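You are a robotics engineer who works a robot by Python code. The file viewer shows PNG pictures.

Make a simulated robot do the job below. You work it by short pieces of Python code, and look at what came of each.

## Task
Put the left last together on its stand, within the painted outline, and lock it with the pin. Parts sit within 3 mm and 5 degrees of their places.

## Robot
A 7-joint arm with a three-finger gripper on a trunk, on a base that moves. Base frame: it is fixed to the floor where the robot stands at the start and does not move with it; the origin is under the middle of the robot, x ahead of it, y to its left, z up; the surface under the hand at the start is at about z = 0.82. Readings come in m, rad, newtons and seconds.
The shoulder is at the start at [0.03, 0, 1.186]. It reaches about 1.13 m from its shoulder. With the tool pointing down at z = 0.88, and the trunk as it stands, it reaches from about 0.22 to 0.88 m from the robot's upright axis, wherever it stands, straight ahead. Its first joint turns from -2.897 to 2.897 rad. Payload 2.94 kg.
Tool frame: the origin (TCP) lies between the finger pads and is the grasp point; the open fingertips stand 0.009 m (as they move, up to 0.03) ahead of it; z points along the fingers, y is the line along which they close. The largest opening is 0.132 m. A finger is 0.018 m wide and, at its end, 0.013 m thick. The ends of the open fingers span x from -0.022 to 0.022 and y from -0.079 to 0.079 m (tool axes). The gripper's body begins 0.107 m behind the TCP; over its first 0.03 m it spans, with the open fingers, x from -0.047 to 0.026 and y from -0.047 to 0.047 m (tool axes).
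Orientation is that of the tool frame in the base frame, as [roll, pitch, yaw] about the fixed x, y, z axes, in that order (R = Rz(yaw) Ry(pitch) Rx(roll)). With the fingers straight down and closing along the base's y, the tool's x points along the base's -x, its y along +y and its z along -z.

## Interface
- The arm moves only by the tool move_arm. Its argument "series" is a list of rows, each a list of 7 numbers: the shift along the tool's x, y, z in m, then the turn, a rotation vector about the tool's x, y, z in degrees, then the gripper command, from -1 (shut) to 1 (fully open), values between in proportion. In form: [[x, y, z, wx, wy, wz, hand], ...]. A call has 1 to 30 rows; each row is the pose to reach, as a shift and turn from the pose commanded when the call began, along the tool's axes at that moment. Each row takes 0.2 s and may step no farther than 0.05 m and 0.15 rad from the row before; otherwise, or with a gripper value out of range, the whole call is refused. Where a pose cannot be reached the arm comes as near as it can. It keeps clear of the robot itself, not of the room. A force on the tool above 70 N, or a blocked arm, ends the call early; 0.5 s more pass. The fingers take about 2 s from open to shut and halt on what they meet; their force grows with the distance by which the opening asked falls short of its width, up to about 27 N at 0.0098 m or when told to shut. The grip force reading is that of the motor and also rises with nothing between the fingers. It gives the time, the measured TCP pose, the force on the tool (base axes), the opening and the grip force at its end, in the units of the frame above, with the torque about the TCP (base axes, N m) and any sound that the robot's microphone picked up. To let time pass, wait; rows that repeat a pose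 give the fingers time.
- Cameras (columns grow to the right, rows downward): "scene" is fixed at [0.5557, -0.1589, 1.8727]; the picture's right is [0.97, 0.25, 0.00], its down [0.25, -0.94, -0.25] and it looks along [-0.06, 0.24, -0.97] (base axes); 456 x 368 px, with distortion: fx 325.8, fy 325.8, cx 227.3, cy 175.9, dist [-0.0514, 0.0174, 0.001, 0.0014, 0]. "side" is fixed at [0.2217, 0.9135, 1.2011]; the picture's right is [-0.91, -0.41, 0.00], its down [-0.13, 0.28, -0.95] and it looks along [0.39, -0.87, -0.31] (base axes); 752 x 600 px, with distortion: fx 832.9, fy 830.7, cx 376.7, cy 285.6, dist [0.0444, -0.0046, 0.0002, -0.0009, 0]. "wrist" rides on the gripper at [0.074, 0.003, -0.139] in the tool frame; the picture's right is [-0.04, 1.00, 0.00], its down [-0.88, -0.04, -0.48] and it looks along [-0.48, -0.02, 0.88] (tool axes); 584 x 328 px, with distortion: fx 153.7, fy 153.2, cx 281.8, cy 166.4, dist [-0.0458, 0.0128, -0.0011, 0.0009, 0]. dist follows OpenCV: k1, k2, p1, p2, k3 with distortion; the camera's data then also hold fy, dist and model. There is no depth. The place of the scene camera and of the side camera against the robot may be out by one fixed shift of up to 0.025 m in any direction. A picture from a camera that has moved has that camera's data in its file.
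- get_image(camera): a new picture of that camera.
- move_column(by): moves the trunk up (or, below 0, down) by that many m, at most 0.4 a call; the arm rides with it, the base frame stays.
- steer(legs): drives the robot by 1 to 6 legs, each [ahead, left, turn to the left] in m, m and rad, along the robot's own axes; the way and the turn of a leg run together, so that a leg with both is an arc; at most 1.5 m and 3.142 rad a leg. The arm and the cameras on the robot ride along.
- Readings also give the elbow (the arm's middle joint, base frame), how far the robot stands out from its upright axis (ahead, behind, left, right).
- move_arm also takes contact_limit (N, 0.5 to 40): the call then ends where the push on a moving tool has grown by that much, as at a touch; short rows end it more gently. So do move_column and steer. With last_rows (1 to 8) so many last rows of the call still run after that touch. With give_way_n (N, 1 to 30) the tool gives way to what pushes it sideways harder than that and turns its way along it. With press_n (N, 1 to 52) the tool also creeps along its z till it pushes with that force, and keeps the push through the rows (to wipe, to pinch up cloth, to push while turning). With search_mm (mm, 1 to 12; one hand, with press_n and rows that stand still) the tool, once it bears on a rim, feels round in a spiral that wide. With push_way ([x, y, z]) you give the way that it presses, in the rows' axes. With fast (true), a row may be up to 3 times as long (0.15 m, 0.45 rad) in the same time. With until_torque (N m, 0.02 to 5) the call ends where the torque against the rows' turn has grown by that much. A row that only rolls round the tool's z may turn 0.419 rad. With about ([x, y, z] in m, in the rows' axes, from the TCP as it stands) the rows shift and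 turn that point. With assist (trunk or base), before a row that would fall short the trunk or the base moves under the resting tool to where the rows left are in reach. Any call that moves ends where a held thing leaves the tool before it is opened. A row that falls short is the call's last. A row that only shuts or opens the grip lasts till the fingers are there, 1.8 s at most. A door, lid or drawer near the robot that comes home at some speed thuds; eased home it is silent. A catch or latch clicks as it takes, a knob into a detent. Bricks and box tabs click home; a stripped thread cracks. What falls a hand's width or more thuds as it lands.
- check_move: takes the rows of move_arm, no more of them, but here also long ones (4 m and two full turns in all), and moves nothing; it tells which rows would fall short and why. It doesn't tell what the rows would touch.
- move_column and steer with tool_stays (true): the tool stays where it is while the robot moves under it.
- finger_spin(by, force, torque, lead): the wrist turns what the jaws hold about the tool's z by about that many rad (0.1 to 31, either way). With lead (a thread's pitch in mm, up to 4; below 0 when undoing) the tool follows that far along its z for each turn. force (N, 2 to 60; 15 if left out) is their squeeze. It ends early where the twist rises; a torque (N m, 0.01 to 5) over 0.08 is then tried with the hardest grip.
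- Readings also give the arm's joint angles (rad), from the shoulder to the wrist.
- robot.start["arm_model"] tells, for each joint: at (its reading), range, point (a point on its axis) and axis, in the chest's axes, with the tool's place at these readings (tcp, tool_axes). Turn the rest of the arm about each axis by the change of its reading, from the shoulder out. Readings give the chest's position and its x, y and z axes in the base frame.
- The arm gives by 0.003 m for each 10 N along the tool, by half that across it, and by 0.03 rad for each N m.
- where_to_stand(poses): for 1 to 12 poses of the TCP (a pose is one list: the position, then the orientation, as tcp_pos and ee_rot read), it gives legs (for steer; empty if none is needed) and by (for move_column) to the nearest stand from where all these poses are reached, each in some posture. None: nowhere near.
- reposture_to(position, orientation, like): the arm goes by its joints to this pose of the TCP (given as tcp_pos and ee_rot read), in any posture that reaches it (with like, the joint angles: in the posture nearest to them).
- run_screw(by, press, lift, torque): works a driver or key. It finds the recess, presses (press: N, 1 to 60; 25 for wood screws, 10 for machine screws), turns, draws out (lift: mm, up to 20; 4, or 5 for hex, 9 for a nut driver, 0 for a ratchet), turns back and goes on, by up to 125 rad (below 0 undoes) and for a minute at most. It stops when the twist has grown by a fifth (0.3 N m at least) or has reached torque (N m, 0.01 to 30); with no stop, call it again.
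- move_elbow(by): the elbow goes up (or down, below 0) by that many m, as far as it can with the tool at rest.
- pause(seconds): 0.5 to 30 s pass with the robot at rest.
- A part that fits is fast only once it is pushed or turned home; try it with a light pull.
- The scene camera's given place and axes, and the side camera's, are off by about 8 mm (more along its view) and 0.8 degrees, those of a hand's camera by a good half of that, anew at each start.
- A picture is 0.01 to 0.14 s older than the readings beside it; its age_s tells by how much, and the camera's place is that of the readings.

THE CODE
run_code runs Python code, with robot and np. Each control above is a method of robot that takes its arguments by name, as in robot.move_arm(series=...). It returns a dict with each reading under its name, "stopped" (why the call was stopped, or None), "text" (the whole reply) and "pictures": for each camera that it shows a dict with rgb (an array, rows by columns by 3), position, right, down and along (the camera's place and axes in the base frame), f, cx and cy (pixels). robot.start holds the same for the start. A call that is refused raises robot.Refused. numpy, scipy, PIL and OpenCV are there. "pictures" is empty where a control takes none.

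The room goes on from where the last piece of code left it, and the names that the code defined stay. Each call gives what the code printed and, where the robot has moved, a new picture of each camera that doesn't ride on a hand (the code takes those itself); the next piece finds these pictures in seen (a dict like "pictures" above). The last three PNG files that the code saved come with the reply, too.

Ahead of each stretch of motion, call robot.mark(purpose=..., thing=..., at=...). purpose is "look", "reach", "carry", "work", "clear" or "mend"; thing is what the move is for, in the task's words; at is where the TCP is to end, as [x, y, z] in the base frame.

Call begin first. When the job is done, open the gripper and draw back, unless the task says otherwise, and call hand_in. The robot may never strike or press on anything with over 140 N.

Request:
begin()

```text
The code runs in /workdir/runs/start0.
time_s: 0.0
tcp_pos: [0.4646, 0.1809, 1.1485]
ee_rot: [-3.141, 0.001, -3.141]
contact_force: [-0.2, -0.3, 1.0]
ft_torque: [0.0, 0.0, -0.01]
width: 0.132
grip_force: 0.2
joint angles: [-0.393, -0.01, 0.288, 1.88, 0.0, 0.981, 0.393]
elbow: [0.1234, 0.0371, 1.6152]
trunk travel left (down, up): [-0.25, 0.29]
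robot x, y, heading: [0.0016, 0.0028, -0.001]
stands out: [0.526, 0.27, 0.275, 0.27]
chest position: [0.0043, 0.003, 1.186]
chest axes: [[1.0, 0.0, -0.0032], [0.0, 1.0, -0.0021], [0.0032, 0.0021, 1.0]]
at 0 s; pictures: scene, side
```

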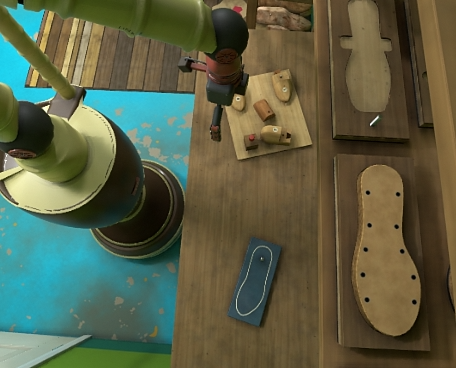

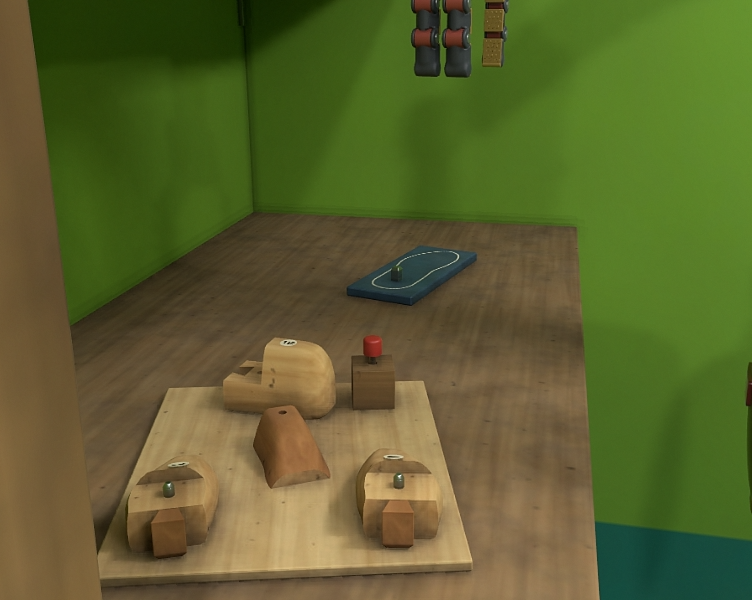

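```python
import numpy as np, cv2, json
from PIL import Image
print(robot.start.keys())
print(robot.start['arm_model'])
pics={}
for c in ['scene','side','wrist']:
    r=robot.get_image(camera=c)
    p=r['pictures'][c]
    pics[c]=p
    print(c,{k:v for k,v in p.items() if k!='rgb'})
def up(img,box,s,name):
    x0,y0,x1,y1=box
    im=cv2.resize(img[y0:y1,x0:x1],None,fx=s,fy=s,interpolation=cv2.INTER_CUBIC)
    Image.fromarray(im).save(name)
up(pics['scene']['rgb'],(200,50,330,180),7,'a.png')
up(pics['side']['rgb'],(90,320,490,600),3,'b.png')
up(pics['wrist']['rgb'],(0,0,584,328),2,'c.png')
```

```text
dict_keys(['stopped', 'text', 'time_s', 'tcp_pos', 'ee_rot', 'contact_force', 'ft_torque', 'width', 'grip_force', 'joint angles', 'elbow', 'trunk travel left (down, up)', 'robot x, y, heading', 'stands out', 'chest position', 'chest axes', 'pictures', 'arm_model'])
{'at': [-0.39305, -0.00995, 0.2885, 1.87989, 0.0, 0.98053, 0.39287], 'range': [[-2.86234, 2.86234], [-1.46608, 2.05949], [-0.45379, 1.65806], [0.03491, 2.56563], [-2.86234, 2.86234], [-2.00713, 2.00713], [-3.00197, 3.00197]], 'point': [[0.0267, -0.0021, -0.1768], [0.0262, -0.0025, 0.0012], [0.0234, -0.0038, 0.2247], [0.1165, 0.0347, 0.4287], [0.2394, 0.0857, 0.3905], [0.4557, 0.1754, 0.2357], [0.4561, 0.1757, 0.1657]], 'axis': [[0.0032, 0.0021, -1.0], [-0.383, 0.9238, 0.0007], [-0.383, 0.9238, 0.0007], [-0.383, 0.9238, 0.0007], [0.7705, 0.3198, -0.5514], [-0.3829, 0.9238, 0.0007], [0.0055, 0.0031, -1.0]], 'slides': [False, False, False, False, False, False, False], 'tcp': [0.4572, 0.1763, -0.0323], 'tool_axes': [[-1.0, -0.0001, -0.0055], [-0.0001, 1.0, 0.0031], [0.0055, 0.0031, -1.0]]}
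scene {'position': array([ 0.5557, -0.1589,  1.8727]), 'right': array([0.9671, 0.2543, 0.    ]), 'down': array([ 0.2462, -0.9366, -0.2495]), 'along': array([-0.0634,  0.2413, -0.9684]), 'f': 325.8, 'cx': 227.3, 'cy': 175.9, 'fy': 325.8, 'dist': array([-0.0514,  0.0174,  0.001 ,  0.0014,  0.    ]), 'model': 'radial', 'age_s': 0.054}
side {'position': array([0.2217, 0.9135, 1.2011]), 'right': array([-0.911 , -0.4124,  0.    ]), 'down': array([-0.1268,  0.28  , -0.9516]), 'along': array([ 0.3925, -0.8669, -0.3074]), 'f': 832.9, 'cx': 376.7, 'cy': 285.6, 'fy': 830.7, 'dist': array([ 0.0444, -0.0046,  0.0002, -0.0009,  0.    ]), 'model': 'radial', 'age_s': 0.099}
wrist {'position': array([0.3899, 0.1854, 1.2868]), 'right': array([ 0.0419,  0.9992, -0.0011]), 'down': array([ 0.8791, -0.0363,  0.4753]), 'along': array([ 0.4749, -0.0209, -0.8799]), 'f': 153.7, 'cx': 281.8, 'cy': 166.4, 'fy': 153.2, 'dist': array([-0.0458,  0.0128, -0.0011,  0.0009,  0.    ]), 'model': 'radial', 'age_s': 0.018}
at 0 s; pictures: a.png, b.png, c.png
```

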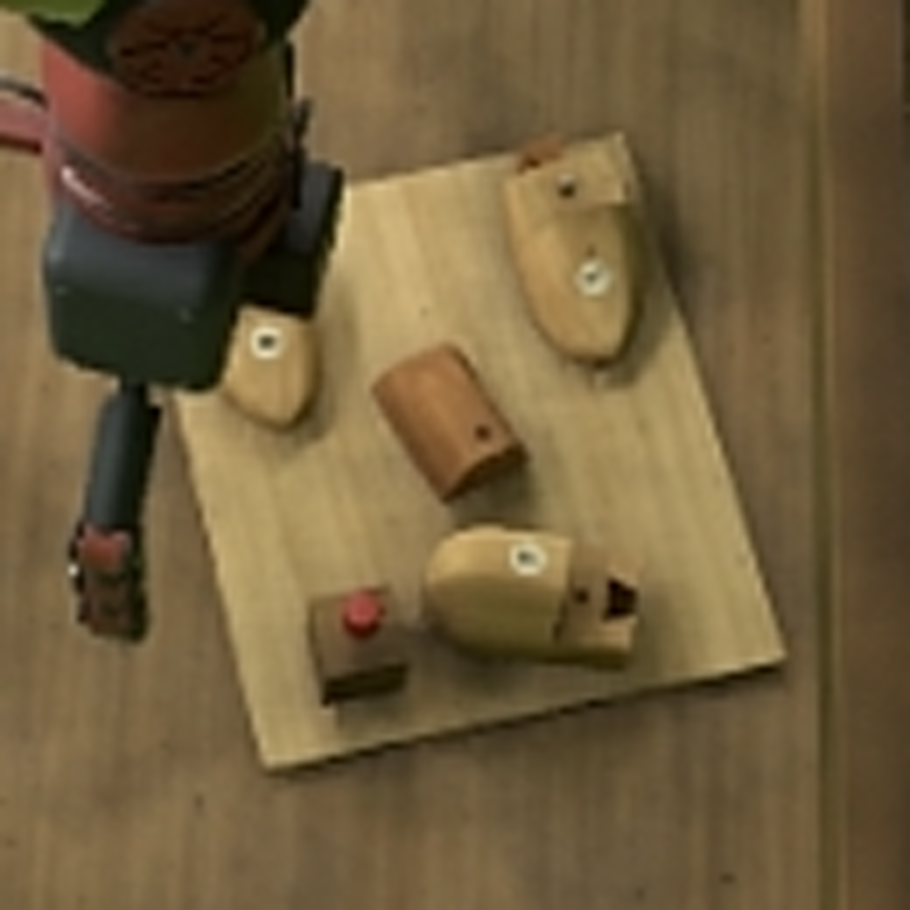

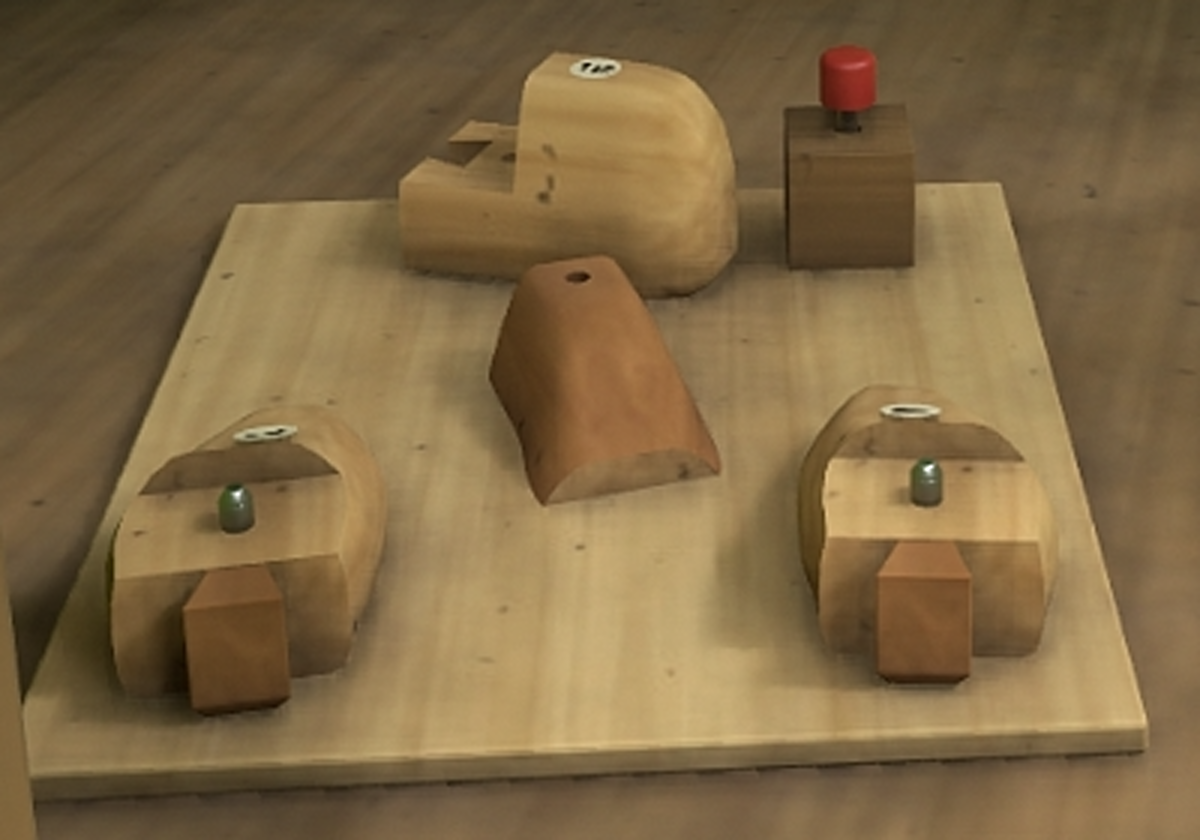

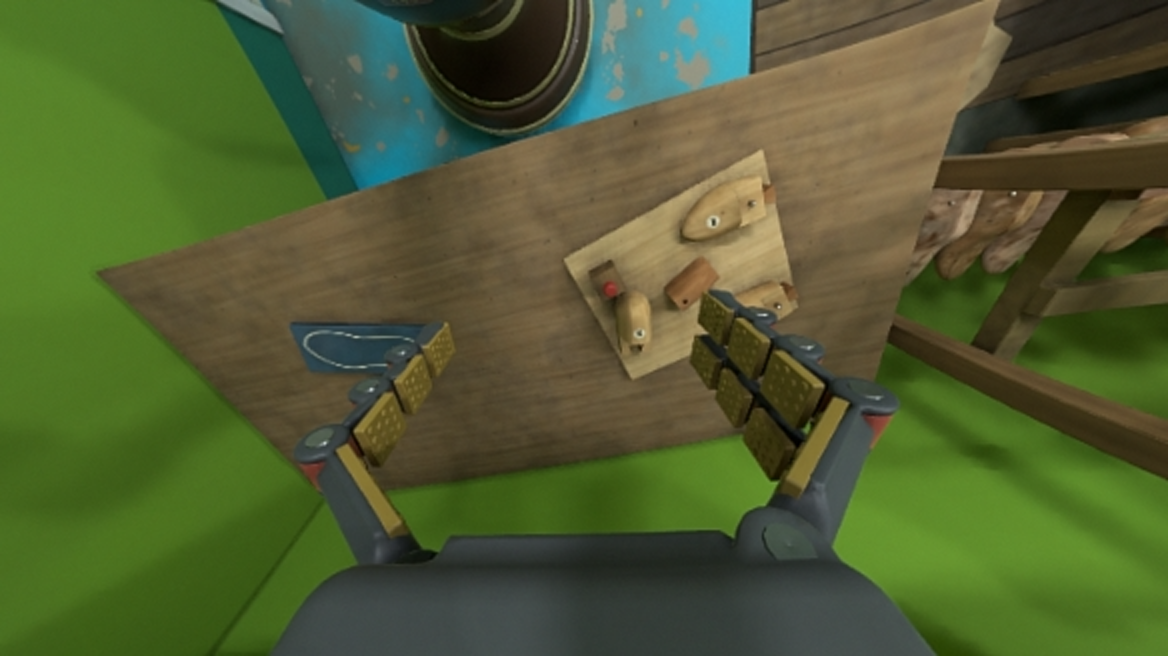

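```python
up(pics['scene']['rgb'],(205,225,305,335),9,'a.png')
up(pics['side']['rgb'],(335,235,495,315),7,'b.png')
up(pics['wrist']['rgb'],(270,65,420,200),7,'c.png')
```

```text
at 0 s; pictures: a.png, b.png, c.png
```

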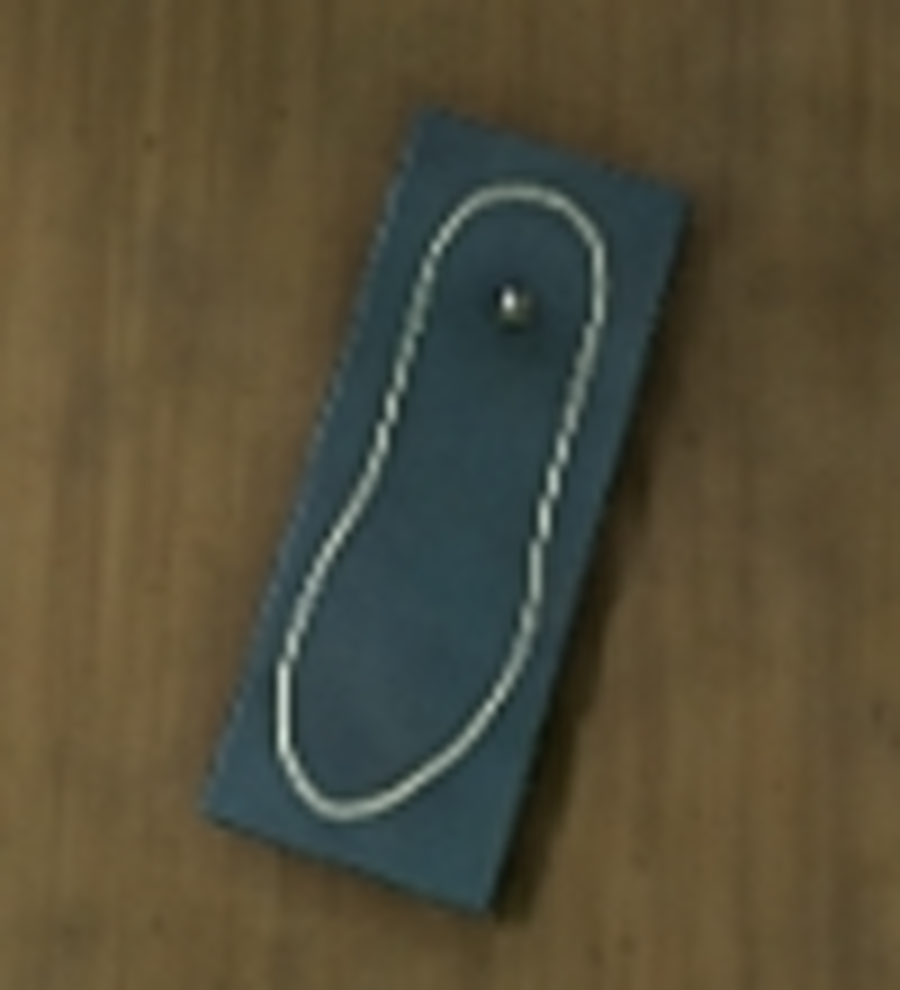

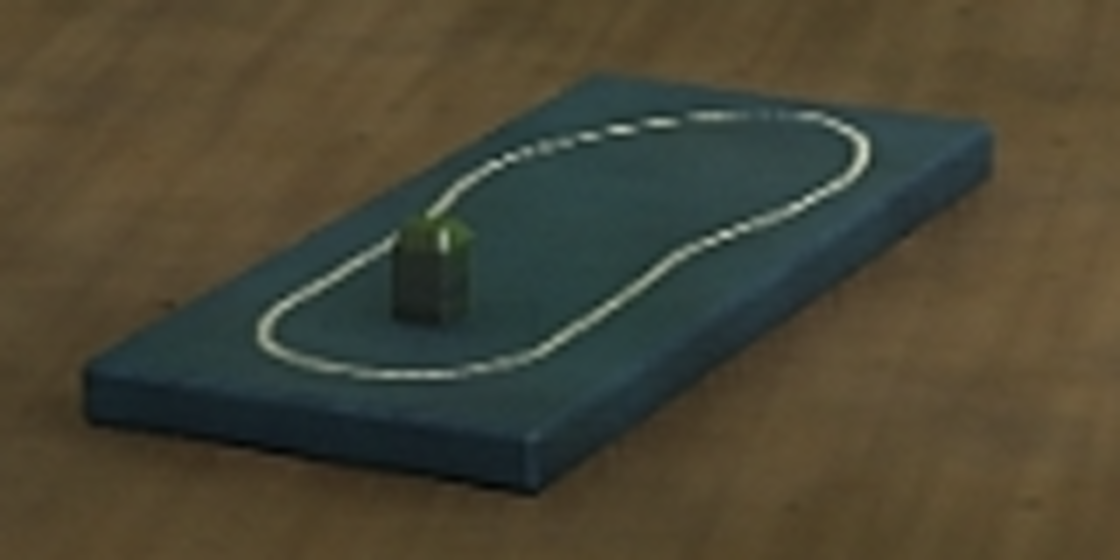

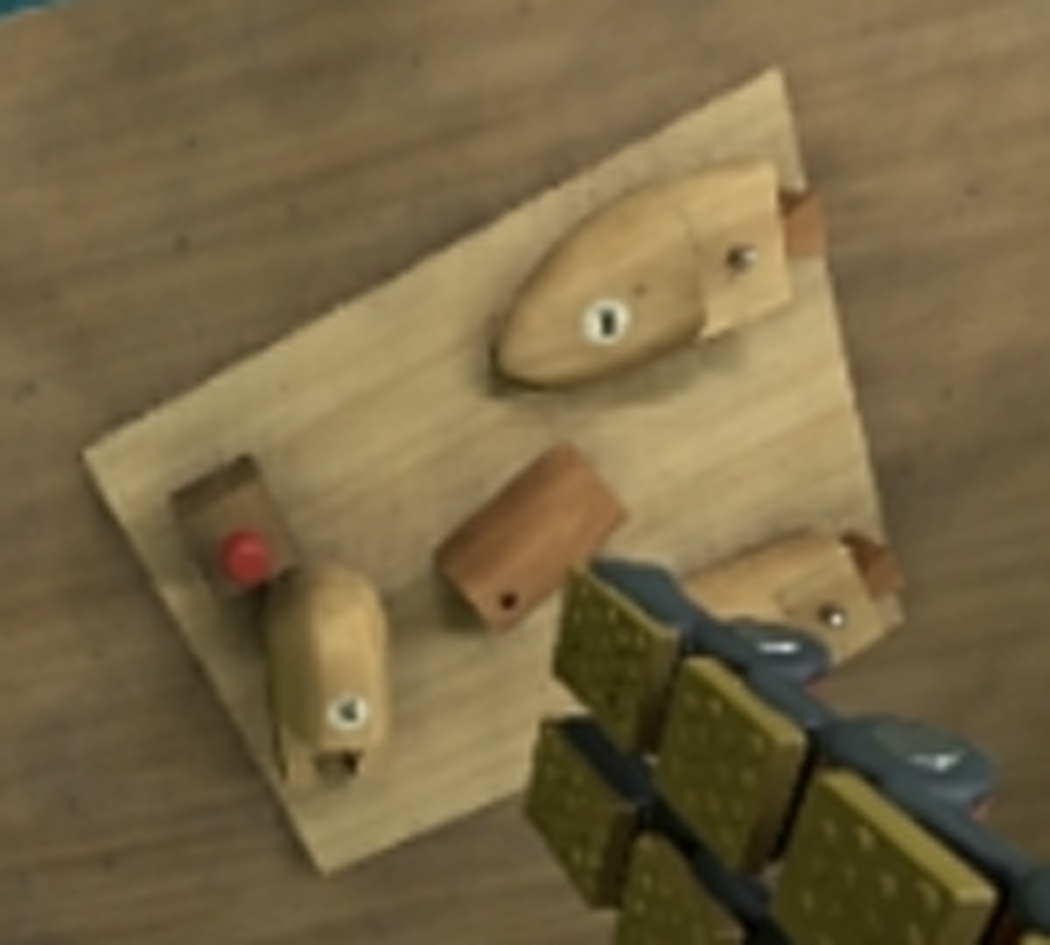

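```python
from scipy.spatial.transform import Rotation as Rot
from scipy.optimize import least_squares
import pickle
def camR(p): return np.array([p['right'],p['down'],p['along']])
def K(p): return np.array([[p['f'],0,p['cx']],[0,p.get('fy',p['f']),p['cy']],[0,0,1.]])
def ray(p,uv):
    n=cv2.undistortPointsIter(np.array(uv,float).reshape(-1,1,2),K(p),np.array(p['dist'],float),None,None,(3,100,1e-10)).reshape(-1,2)
    d=np.c_[n,np.ones(len(n))]@camR(p)
    d/=np.linalg.norm(d,axis=1)[:,None]
    return d[0] if np.ndim(uv)==1 else d
def proj(p,X):
    X=np.array(X,float); one=X.ndim==1
    c=(X.reshape(-1,3)-p['position'])@camR(p).T
    x=c[:,0]/c[:,2]; y=c[:,1]/c[:,2]
    k1,k2,p1,p2,k3=p['dist']; r2=x*x+y*y; g=1+k1*r2+k2*r2**2+k3*r2**3
    xd=x*g+2*p1*x*y+p2*(r2+2*x*x); yd=y*g+p1*(r2+2*y*y)+2*p2*x*y
    o=np.c_[p['f']*xd+p['cx'],p.get('fy',p['f'])*yd+p['cy']]
    return o[0] if one else o
def onz(p,uv,z):
    d=ray(p,uv); t=(z-p['position'][2])/d[...,2]
    return p['position']+d*np.expand_dims(t,-1)
def tri(obs):
    A=np.zeros((3,3));b=np.zeros(3)
    for p,uv in obs:
        d=ray(p,uv);M=np.eye(3)-np.outer(d,d);A+=M;b+=M@p['position']
    X=np.linalg.solve(A,b)
    return X,[np.round(proj(p,X)-uv,1) for p,uv in obs]
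def z2p(box,s,u,v): return np.array([box[0]+(u+.5)/s-.5,box[1]+(v+.5)/s-.5])
np.set_printoptions(precision=4,suppress=True,linewidth=160)
S,D,W0=pics['scene'],pics['side'],pics['wrist']
sa=lambda u,v:z2p((200,50),7,u,v)
sb=lambda u,v:z2p((205,225),9,u,v)
da=lambda u,v:z2p((90,320),3,u,v)
db=lambda u,v:z2p((335,235),7,u,v)
wa=lambda u,v:z2p((270,65),7,u,v)
wf=lambda u,v:z2p((0,0),2,u,v)
F={
'b_near_r':dict(S=sa(265,768),D=da(1000,183),W=wa(84,452)),
'b_far_r':dict(S=sa(787,657),D=da(236,205),W=wa(325,873)),
'b_near_l':dict(D=da(1147,716),W=wa(779,68)),
'pin':dict(S=sa(362,608),D=da(848,55),W=wa(246,560)),
'heel_lab':dict(S=sa(526,557),D=da(596,68),W=wa(348,712)),
'inst_hole':dict(S=sa(484,432),D=da(577,277),W=wa(509,601)),
'fA_lab':dict(S=sa(267,342),D=da(911,411),W=wa(606,322)),
'fB_lab':dict(S=sa(592,277),D=da(266,433)),
'fA_dow':dict(D=da(926,465),W=wa(742,259)),
'fB_dow':dict(S=sa(567,188),D=da(235,490),W=wa(833,617)),
'st_hn':dict(S=sb(425,105),D=db(535,436)),
'st_hf':dict(S=sb(692,198),D=db(84,373)),
'st_tn':dict(S=sb(201,812),D=db(992,127),W=wf(291,323)),
'st_tf':dict(S=sb(490,912),D=db(597,72),W=wf(310,371)),
'spindle':dict(S=sb(514,300),D=db(432,218)),
}
C=dict(S=S,D=D,W=W0)
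for k,v in F.items():
    X,e=tri([(C[c],uv) for c,uv in v.items()]); print(k,X,e)
```

```text
b_near_r [0.5063 0.1707 0.8379] [array([ 0.7, -2.2]), array([-1.1,  2.2]), array([-2.9, -0.2])]
b_far_r [0.7362 0.2893 0.8355] [array([ 0.4, -1.9]), array([1.8, 2.8]), array([-1.6,  0.6])]
b_near_l [0.3704 0.4354 0.8414] [array([-6.8, -1.4]), array([-0.1, -2. ])]
pin [0.5335 0.2333 0.9044] [array([ 0.7, -1.8]), array([0.7, 1.7]), array([-2.3,  0.1])]
heel_lab [0.6004 0.2767 0.9047] [array([ 0.8, -1.8]), array([1.6, 1.7]), array([-2. ,  0.2])]
inst_hole [0.5676 0.3484 0.872 ] [array([ 0.5, -1.6]), array([0.4, 0.8]), array([-2., -0.])]
fA_lab [0.4551 0.3705 0.8671] [array([ 0.5, -1.5]), array([-2.4, -0.6]), array([-2.3, -1. ])]
fB_lab [0.603  0.4439 0.863 ] [array([ 0.8, -0.3]), array([3.5, 0.8])]
fA_dow [0.4329 0.4149 0.8807] [array([-3.6, -1.1]), array([-0.2, -1.1])]
fB_dow [0.5791 0.4866 0.8756] [array([ 0.8, -1.7]), array([3.5, 0.9]), array([-1.9,  0.1])]
st_hn [ 0.6138 -0.07    0.8433] [array([ 0.8, -0.1]), array([1.8, 0.2])]
st_hf [ 0.7119 -0.0766  0.8405] [array([ 1.2, -0.2]), array([2.7, 0.5])]
st_tn [ 0.5986 -0.306   0.8369] [array([ 1.9, -2.5]), array([1.3, 6. ]), array([-5.1,  1.3])]
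st_tf [ 0.6976 -0.3129  0.8382] [array([ 1.5, -2.2]), array([1. , 5.1]), array([-3.9,  1.3])]
spindle [ 0.6579 -0.1264  0.8661] [array([ 1.3, -0.2]), array([2.7, 0.3])]
at 0 s; pictures: none, as the robot has not moved
```

```python
def ortho(p,x0,x1,y0,y1,z,res=0.0004):
    # picture: right = +x, up = +y
    xs=np.arange(x0,x1,res); ys=np.arange(y1,y0,-res)
    X,Y=np.meshgrid(xs,ys)
    uv=proj(p,np.c_[X.ravel(),Y.ravel(),np.full(X.size,z)]).astype(np.float32).reshape(*X.shape,2)
    im=cv2.remap(p['rgb'],uv[...,0],uv[...,1],cv2.INTER_CUBIC)
    return im
a=ortho(S,0.36,0.76,0.15,0.56,0.855); b=ortho(W0,0.36,0.76,0.15,0.56,0.855)
Image.fromarray(a).save('a.png'); Image.fromarray(b).save('b.png')
Image.fromarray(ortho(S,0.56,0.76,-0.34,-0.04,0.84)).save('c.png')
```

```text
at 0 s; pictures: a.png, b.png, c.png
```

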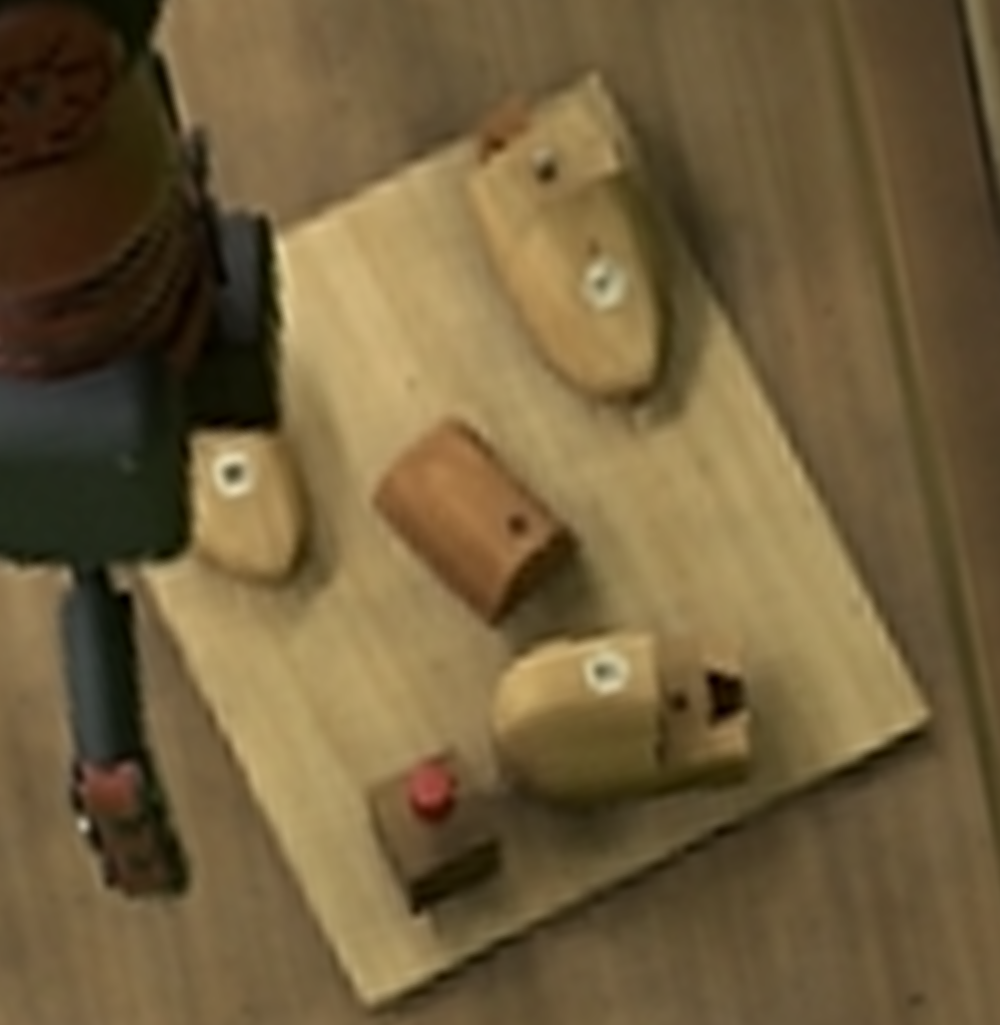

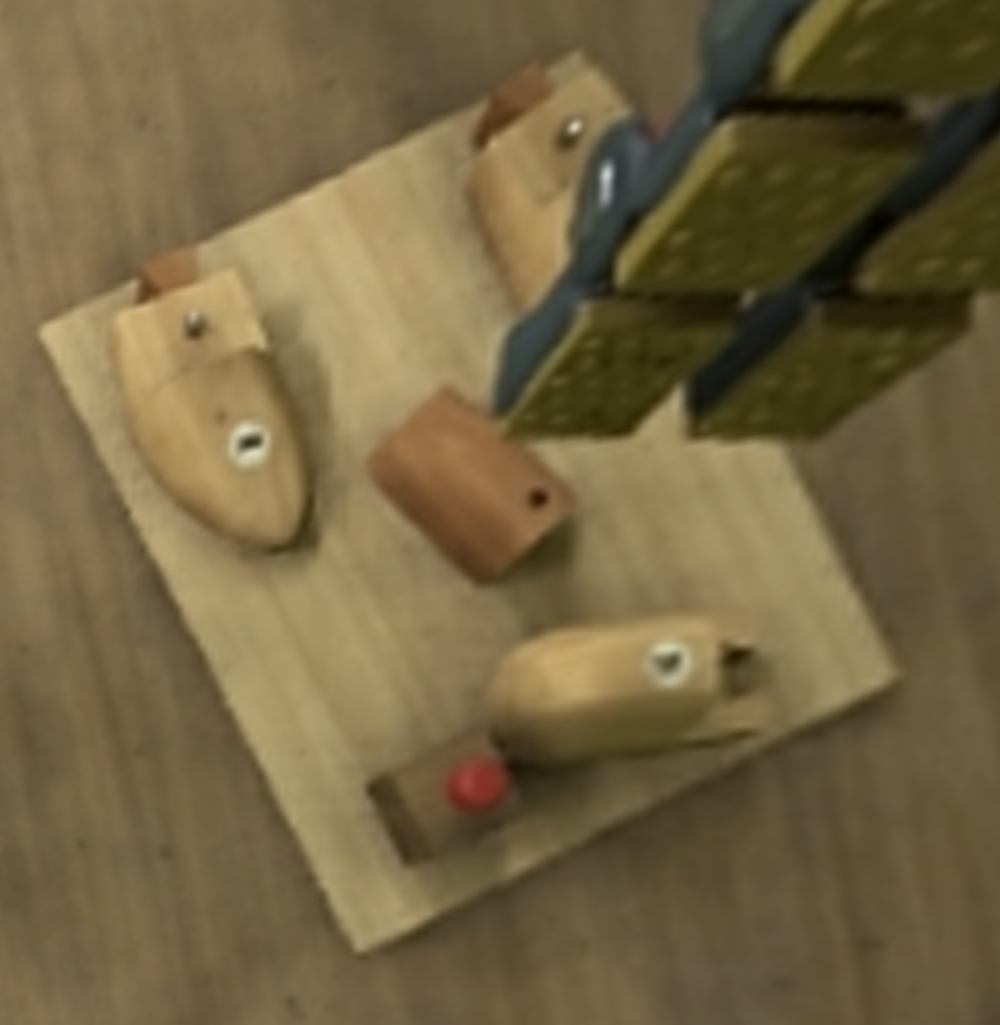

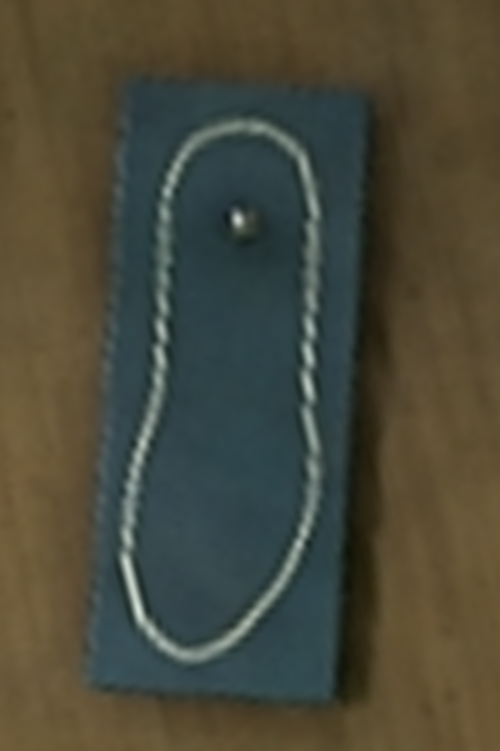

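```python
def Rof(r): return Rot.from_euler('xyz',r['ee_rot']).as_matrix()
def Rdown(yaw_deg): # yaw 0: camera on the -x side, looking toward +x
    return Rot.from_euler('z',yaw_deg,degrees=True).as_matrix()@np.diag([-1.,1,-1])
def g(w): return float(np.clip(w/0.066-1,-1,1))
st={'r':robot.start,'w':0.132}
def show(r):
    R=Rof(r); yaw=np.degrees(np.arctan2(-R[1,0],-R[0,0]))
    print('t',r['time_s'],'tcp',np.array(r['tcp_pos']),'yaw %.2f'%yaw,'zaxis',R[:,2],'F',r['contact_force'],'T',r['ft_torque'],'w',r['width'],'gf',r['grip_force'],'stopped',r['stopped'])
def rows_for(poses,p0=None,R0=None):
    if p0 is None: p0=np.array(st['r']['tcp_pos'])
    if R0 is None: R0=Rof(st['r'])
    out=[]
    for p,R,w in poses:
        out.append([*(R0.T@(np.array(p)-p0)),*Rot.from_matrix(R0.T@R).as_rotvec(degrees=True),g(w)])
    return [[float(x) for x in r] for r in out]
def path(way,R1,w1,n=None,vmax=0.04,amax=0.12,rspan=(0,1),wspan=(0,1),blend=0.04):
    # smooth path through way points (corners rounded), eased at both ends
    p0=np.array(st['r']['tcp_pos']);R0=Rof(st['r']);w0=st['w']
    P=[p0]+[np.array(w,float) for w in way]
    pts=[P[0]]
    for i in range(1,len(P)-1):
        a,b,c=P[i-1],P[i],P[i+1]
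        d1=min(blend,np.linalg.norm(b-a)*.5);d2=min(blend,np.linalg.norm(c-b)*.5)
        s=b+(a-b)/np.linalg.norm(a-b)*d1;e=b+(c-b)/np.linalg.norm(c-b)*d2
        for t in np.linspace(0,1,20): pts.append((1-t)**2*s+2*t*(1-t)*b+t*t*e)
    pts.append(P[-1]);pts=np.array(pts)
    L=np.r_[0,np.cumsum(np.linalg.norm(np.diff(pts,axis=0),axis=1))]
    rv=Rot.from_matrix(R1@R0.T).as_rotvec()
    def mk(n):
        t=np.arange(1,n+1)/n; k=0.25
        s=np.where(t<k,t*t/(2*k),np.where(t>1-k,1-k-(1-t)**2/(2*k),t-k/2))/(1-k)
        o=[]
        for u in s:
            p=np.array([np.interp(u*L[-1],L,pts[:,j]) for j in range(3)])
            ur=np.clip((u-rspan[0])/(rspan[1]-rspan[0]),0,1); uw=np.clip((u-wspan[0])/(wspan[1]-wspan[0]),0,1)
            o.append((p,Rot.from_rotvec(rv*ur).as_matrix()@R0,w0+(w1-w0)*uw))
        return o
    if n: return mk(n)
    for n in range(2,31):
        o=mk(n);pp=[(p0,R0,0)]+o
        dp=max(np.linalg.norm(pp[i+1][0]-pp[i][0]) for i in range(n))
        da_=max(Rot.from_matrix(pp[i+1][1]@pp[i][1].T).magnitude() for i in range(n))
        if dp<=vmax and da_<=amax: break
    return o
log=[]
def run(poses,**kw):
    r=robot.move_arm(series=rows_for(poses),**kw); st['r']=r; st['w']=poses[-1][2]; show(r); log.append(r['text']); return r
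shots={'0':dict(wrist=W0,scene=S,side=D,tcp=np.array(robot.start['tcp_pos']),R=Rof(robot.start),w=0.132)}
def snap(name):
    d={}
    for c in ['scene','side','wrist']:
        r=robot.get_image(camera=c); d[c]=r['pictures'][c]
    d.update(tcp=np.array(st['r']['tcp_pos']),R=Rof(st['r']),w=st['r']['width']); shots[name]=d
    return d
robot.mark(purpose='reach',thing='heel part of the last',at=[0.58,0.28,0.86])
r=run(path([[0.575,0.28,0.985]],Rdown(8),0.095))
print(r['text'])
d=snap('1')
up(d['wrist']['rgb'],(0,0,584,328),2,'a.png')
up(d['wrist']['rgb'],(200,20,480,220),5,'b.png')
```

```text
t 3.5 tcp [0.5723 0.2796 0.9869] yaw 7.83 zaxis [-0.0042 -0.0062 -1.    ] F [-0.8, -0.3, 0.1] T [-0.01, 0.0, -0.04] w 0.0954 gf 0.1 stopped None
time_s: 3.5
tcp_pos: [0.5723, 0.2796, 0.9869]
ee_rot: [-3.136, -0.005, -3.005]
contact_force: [-0.8, -0.3, 0.1]
ft_torque: [-0.01, 0.0, -0.04]
width: 0.0954
grip_force: 0.1
joint angles: [-0.476, 0.429, 0.358, 1.557, -0.003, 0.798, 0.34]
elbow: [0.2806, 0.1302, 1.5181]
joints allow a turn about the tool's z of: [2.618, -3.316]
trunk travel left (down, up): [-0.25, 0.29]
robot x, y, heading: [0.0016, 0.0028, -0.001]
stands out: [0.639, 0.27, 0.352, 0.27]
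chest position: [0.0056, 0.0047, 1.1861]
chest axes: [[1.0, 0.0, -0.0047], [0.0, 1.0, -0.0031], [0.0047, 0.0031, 1.0]]
at 4 s; pictures: scene, side, a.png, b.png
```

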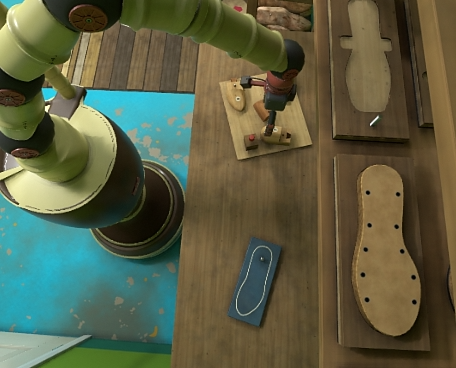

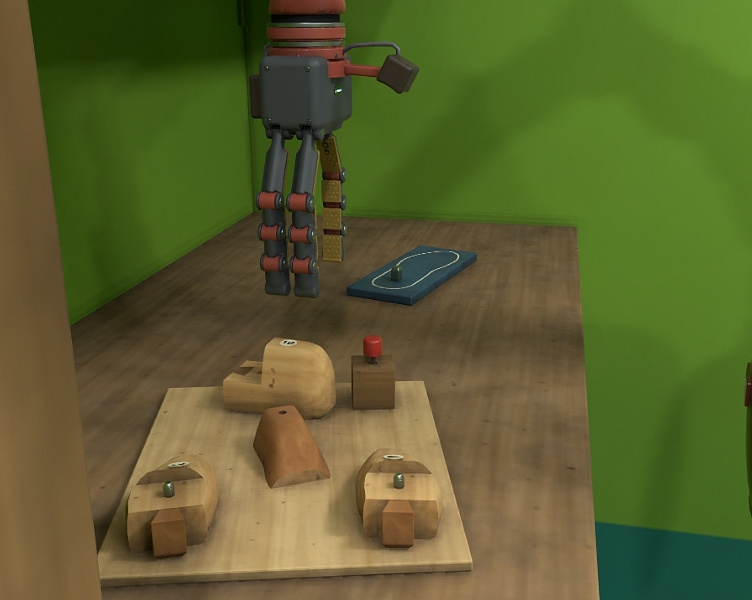

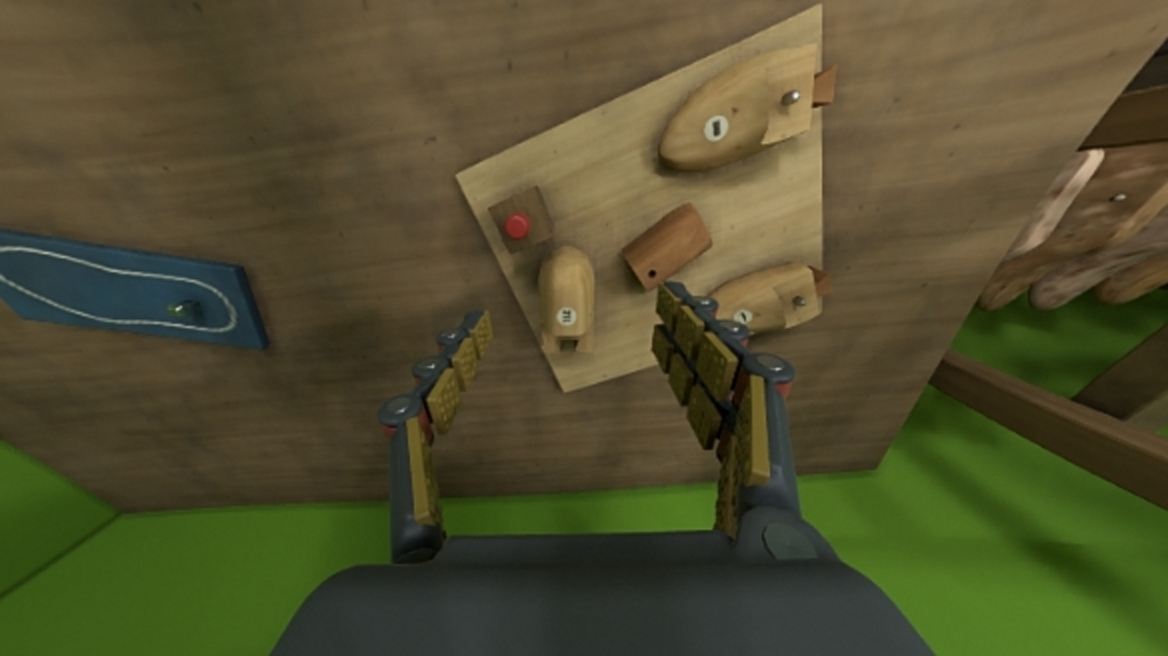

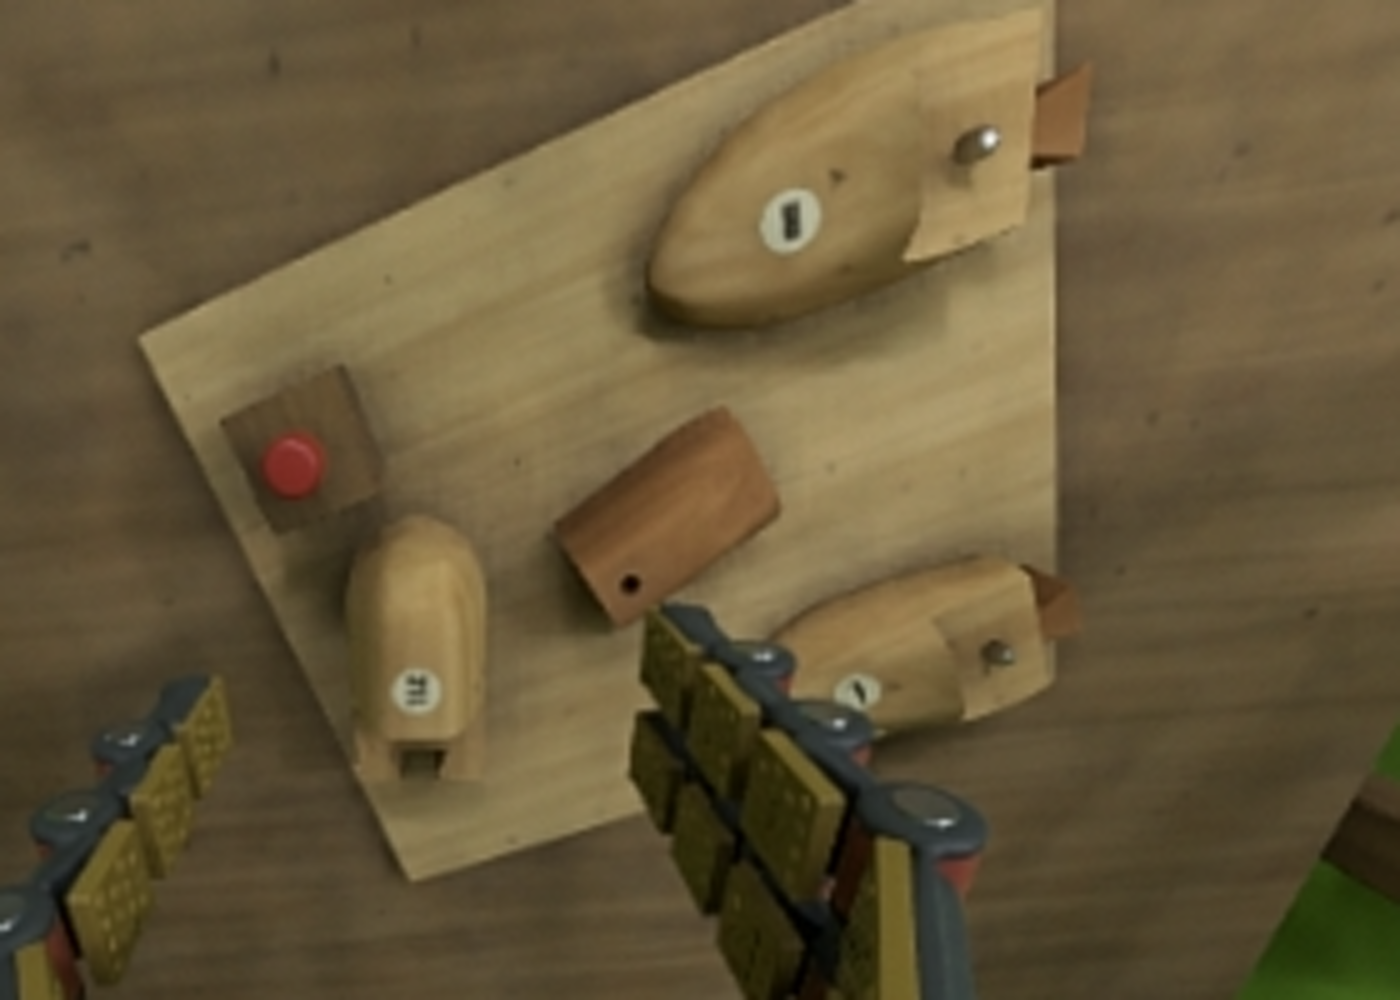

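```python
def avg(c,n=8):
    a=[robot.get_image(camera=c)['pictures'][c] for _ in range(n)]
    p=dict(a[0]); p['rgb']=np.mean([x['rgb'].astype(float) for x in a],0).round().astype(np.uint8)
    print(c,'std',np.std([x['rgb'].astype(float) for x in a],0).mean())
    return p
W1=avg('wrist'); D1=avg('side'); S1=avg('scene')
shots['1'].update(wrist=W1,side=D1,scene=S1)
def crop(p,c,h,s,interp=cv2.INTER_LANCZOS4):
    x,y=int(round(c[0])),int(round(c[1]))
    return cv2.resize(p['rgb'][y-h:y+h,x-h:x+h],None,fx=s,fy=s,interpolation=interp)
w1=lambda u,v:z2p((200,20),5,u,v)
row1=np.hstack([crop(W1,w1(*c),12,16) for c in [(415,690),(791,219),(858,691)]])
row2=np.hstack([crop(D1,da(*c),16,12) for c in [(596,68),(911,411),(266,433)]])
Image.fromarray(np.vstack([row1,row2])).save('a.png')
Image.fromarray(ortho(W1,0.36,0.76,0.15,0.56,0.85)).save('b.png')
Image.fromarray(ortho(S1,0.36,0.76,0.15,0.56,0.85)).save('c.png')
```

```text
wrist std 2.275623911579793
side std 0.7241058725474744
scene std 0.707941270489671
at 4 s; pictures: a.png, b.png, c.png
```

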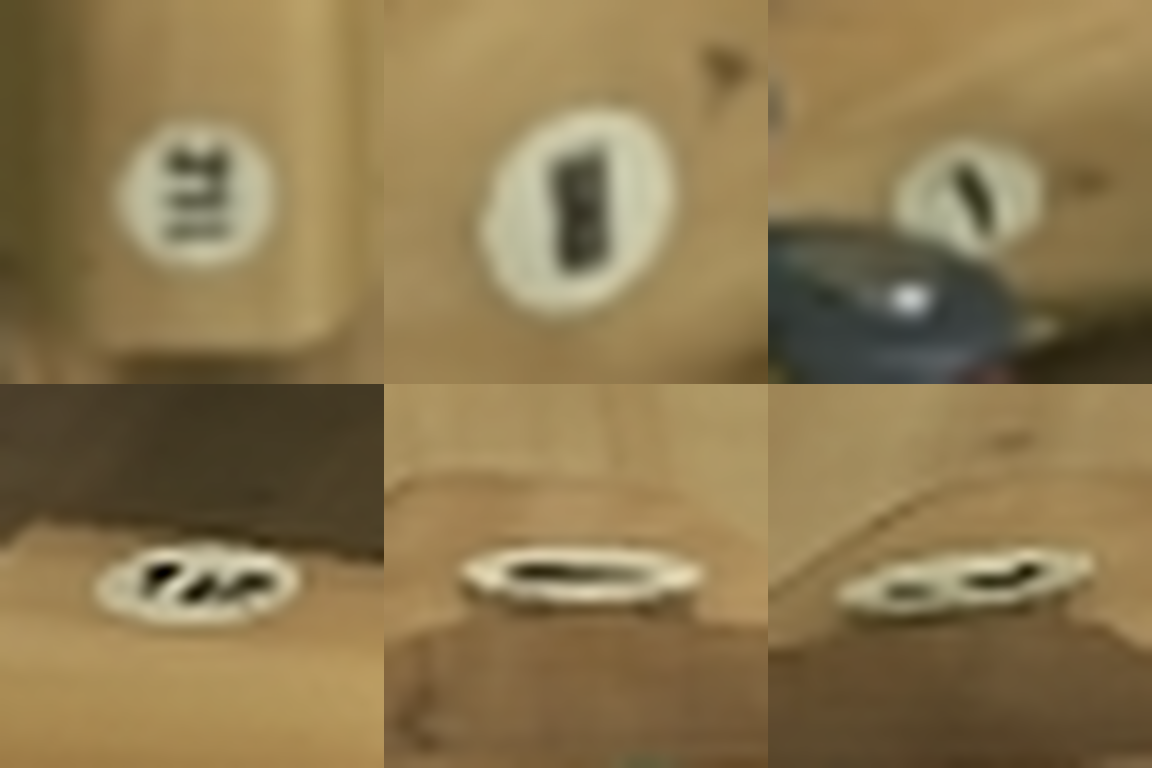

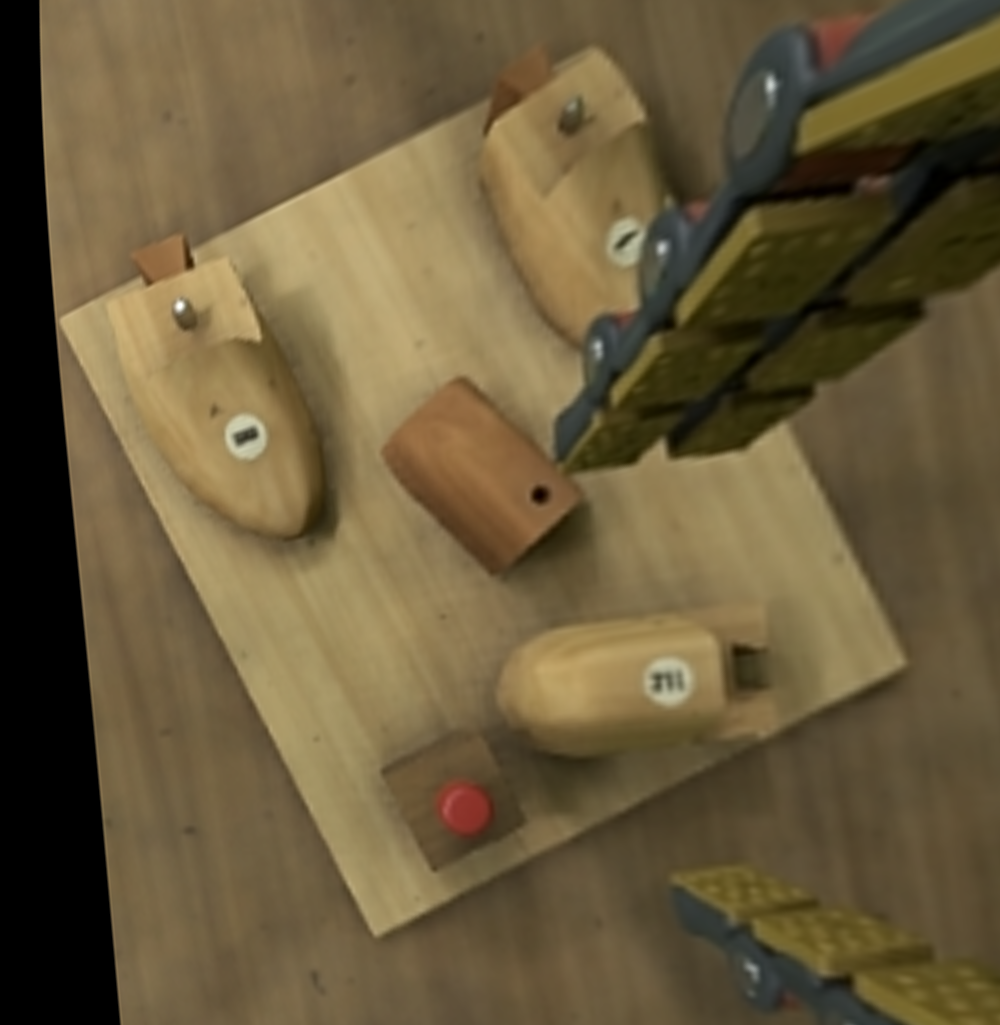

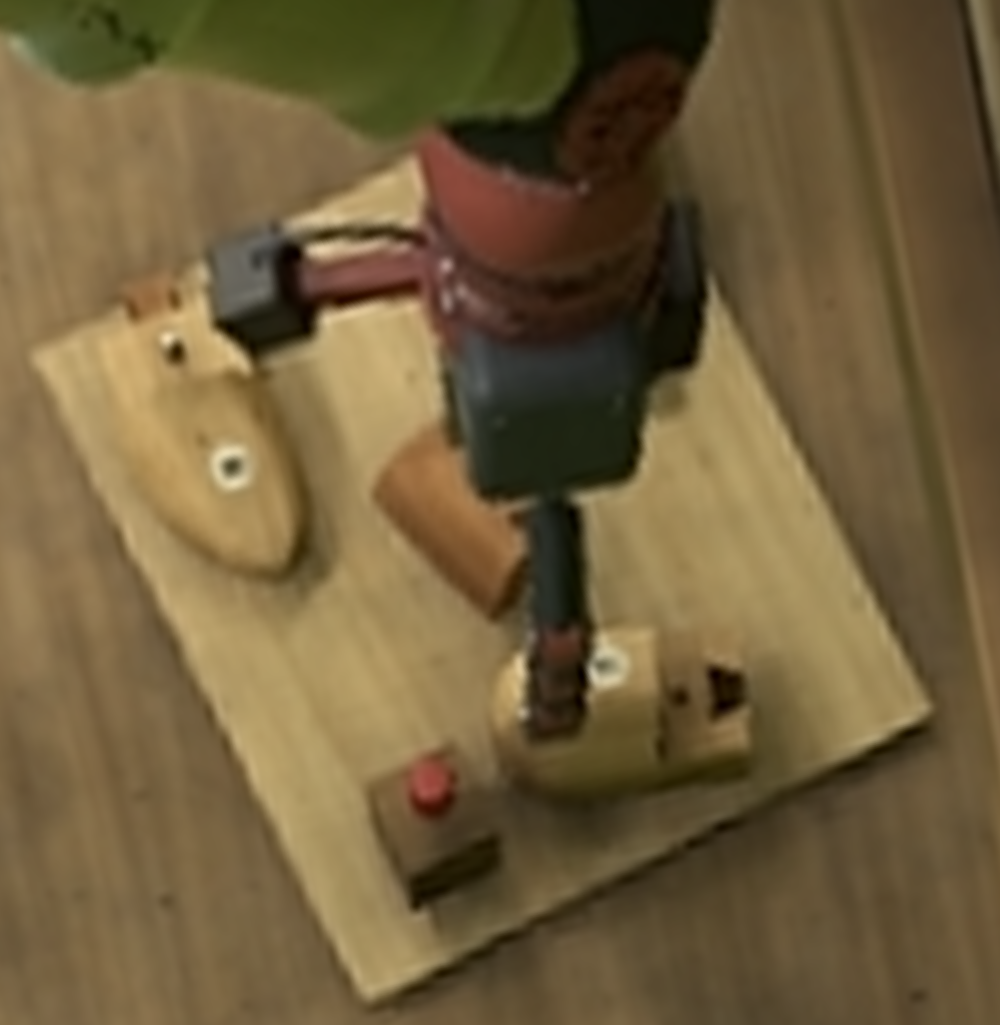

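```python
up(W1['rgb'],(220,0,430,110),7,'a.png')
up(W1['rgb'],(220,90,430,205),7,'b.png')
up(W1['rgb'],(0,100,150,190),9,'c.png')
```

```text
at 4 s; pictures: a.png, b.png, c.png
```

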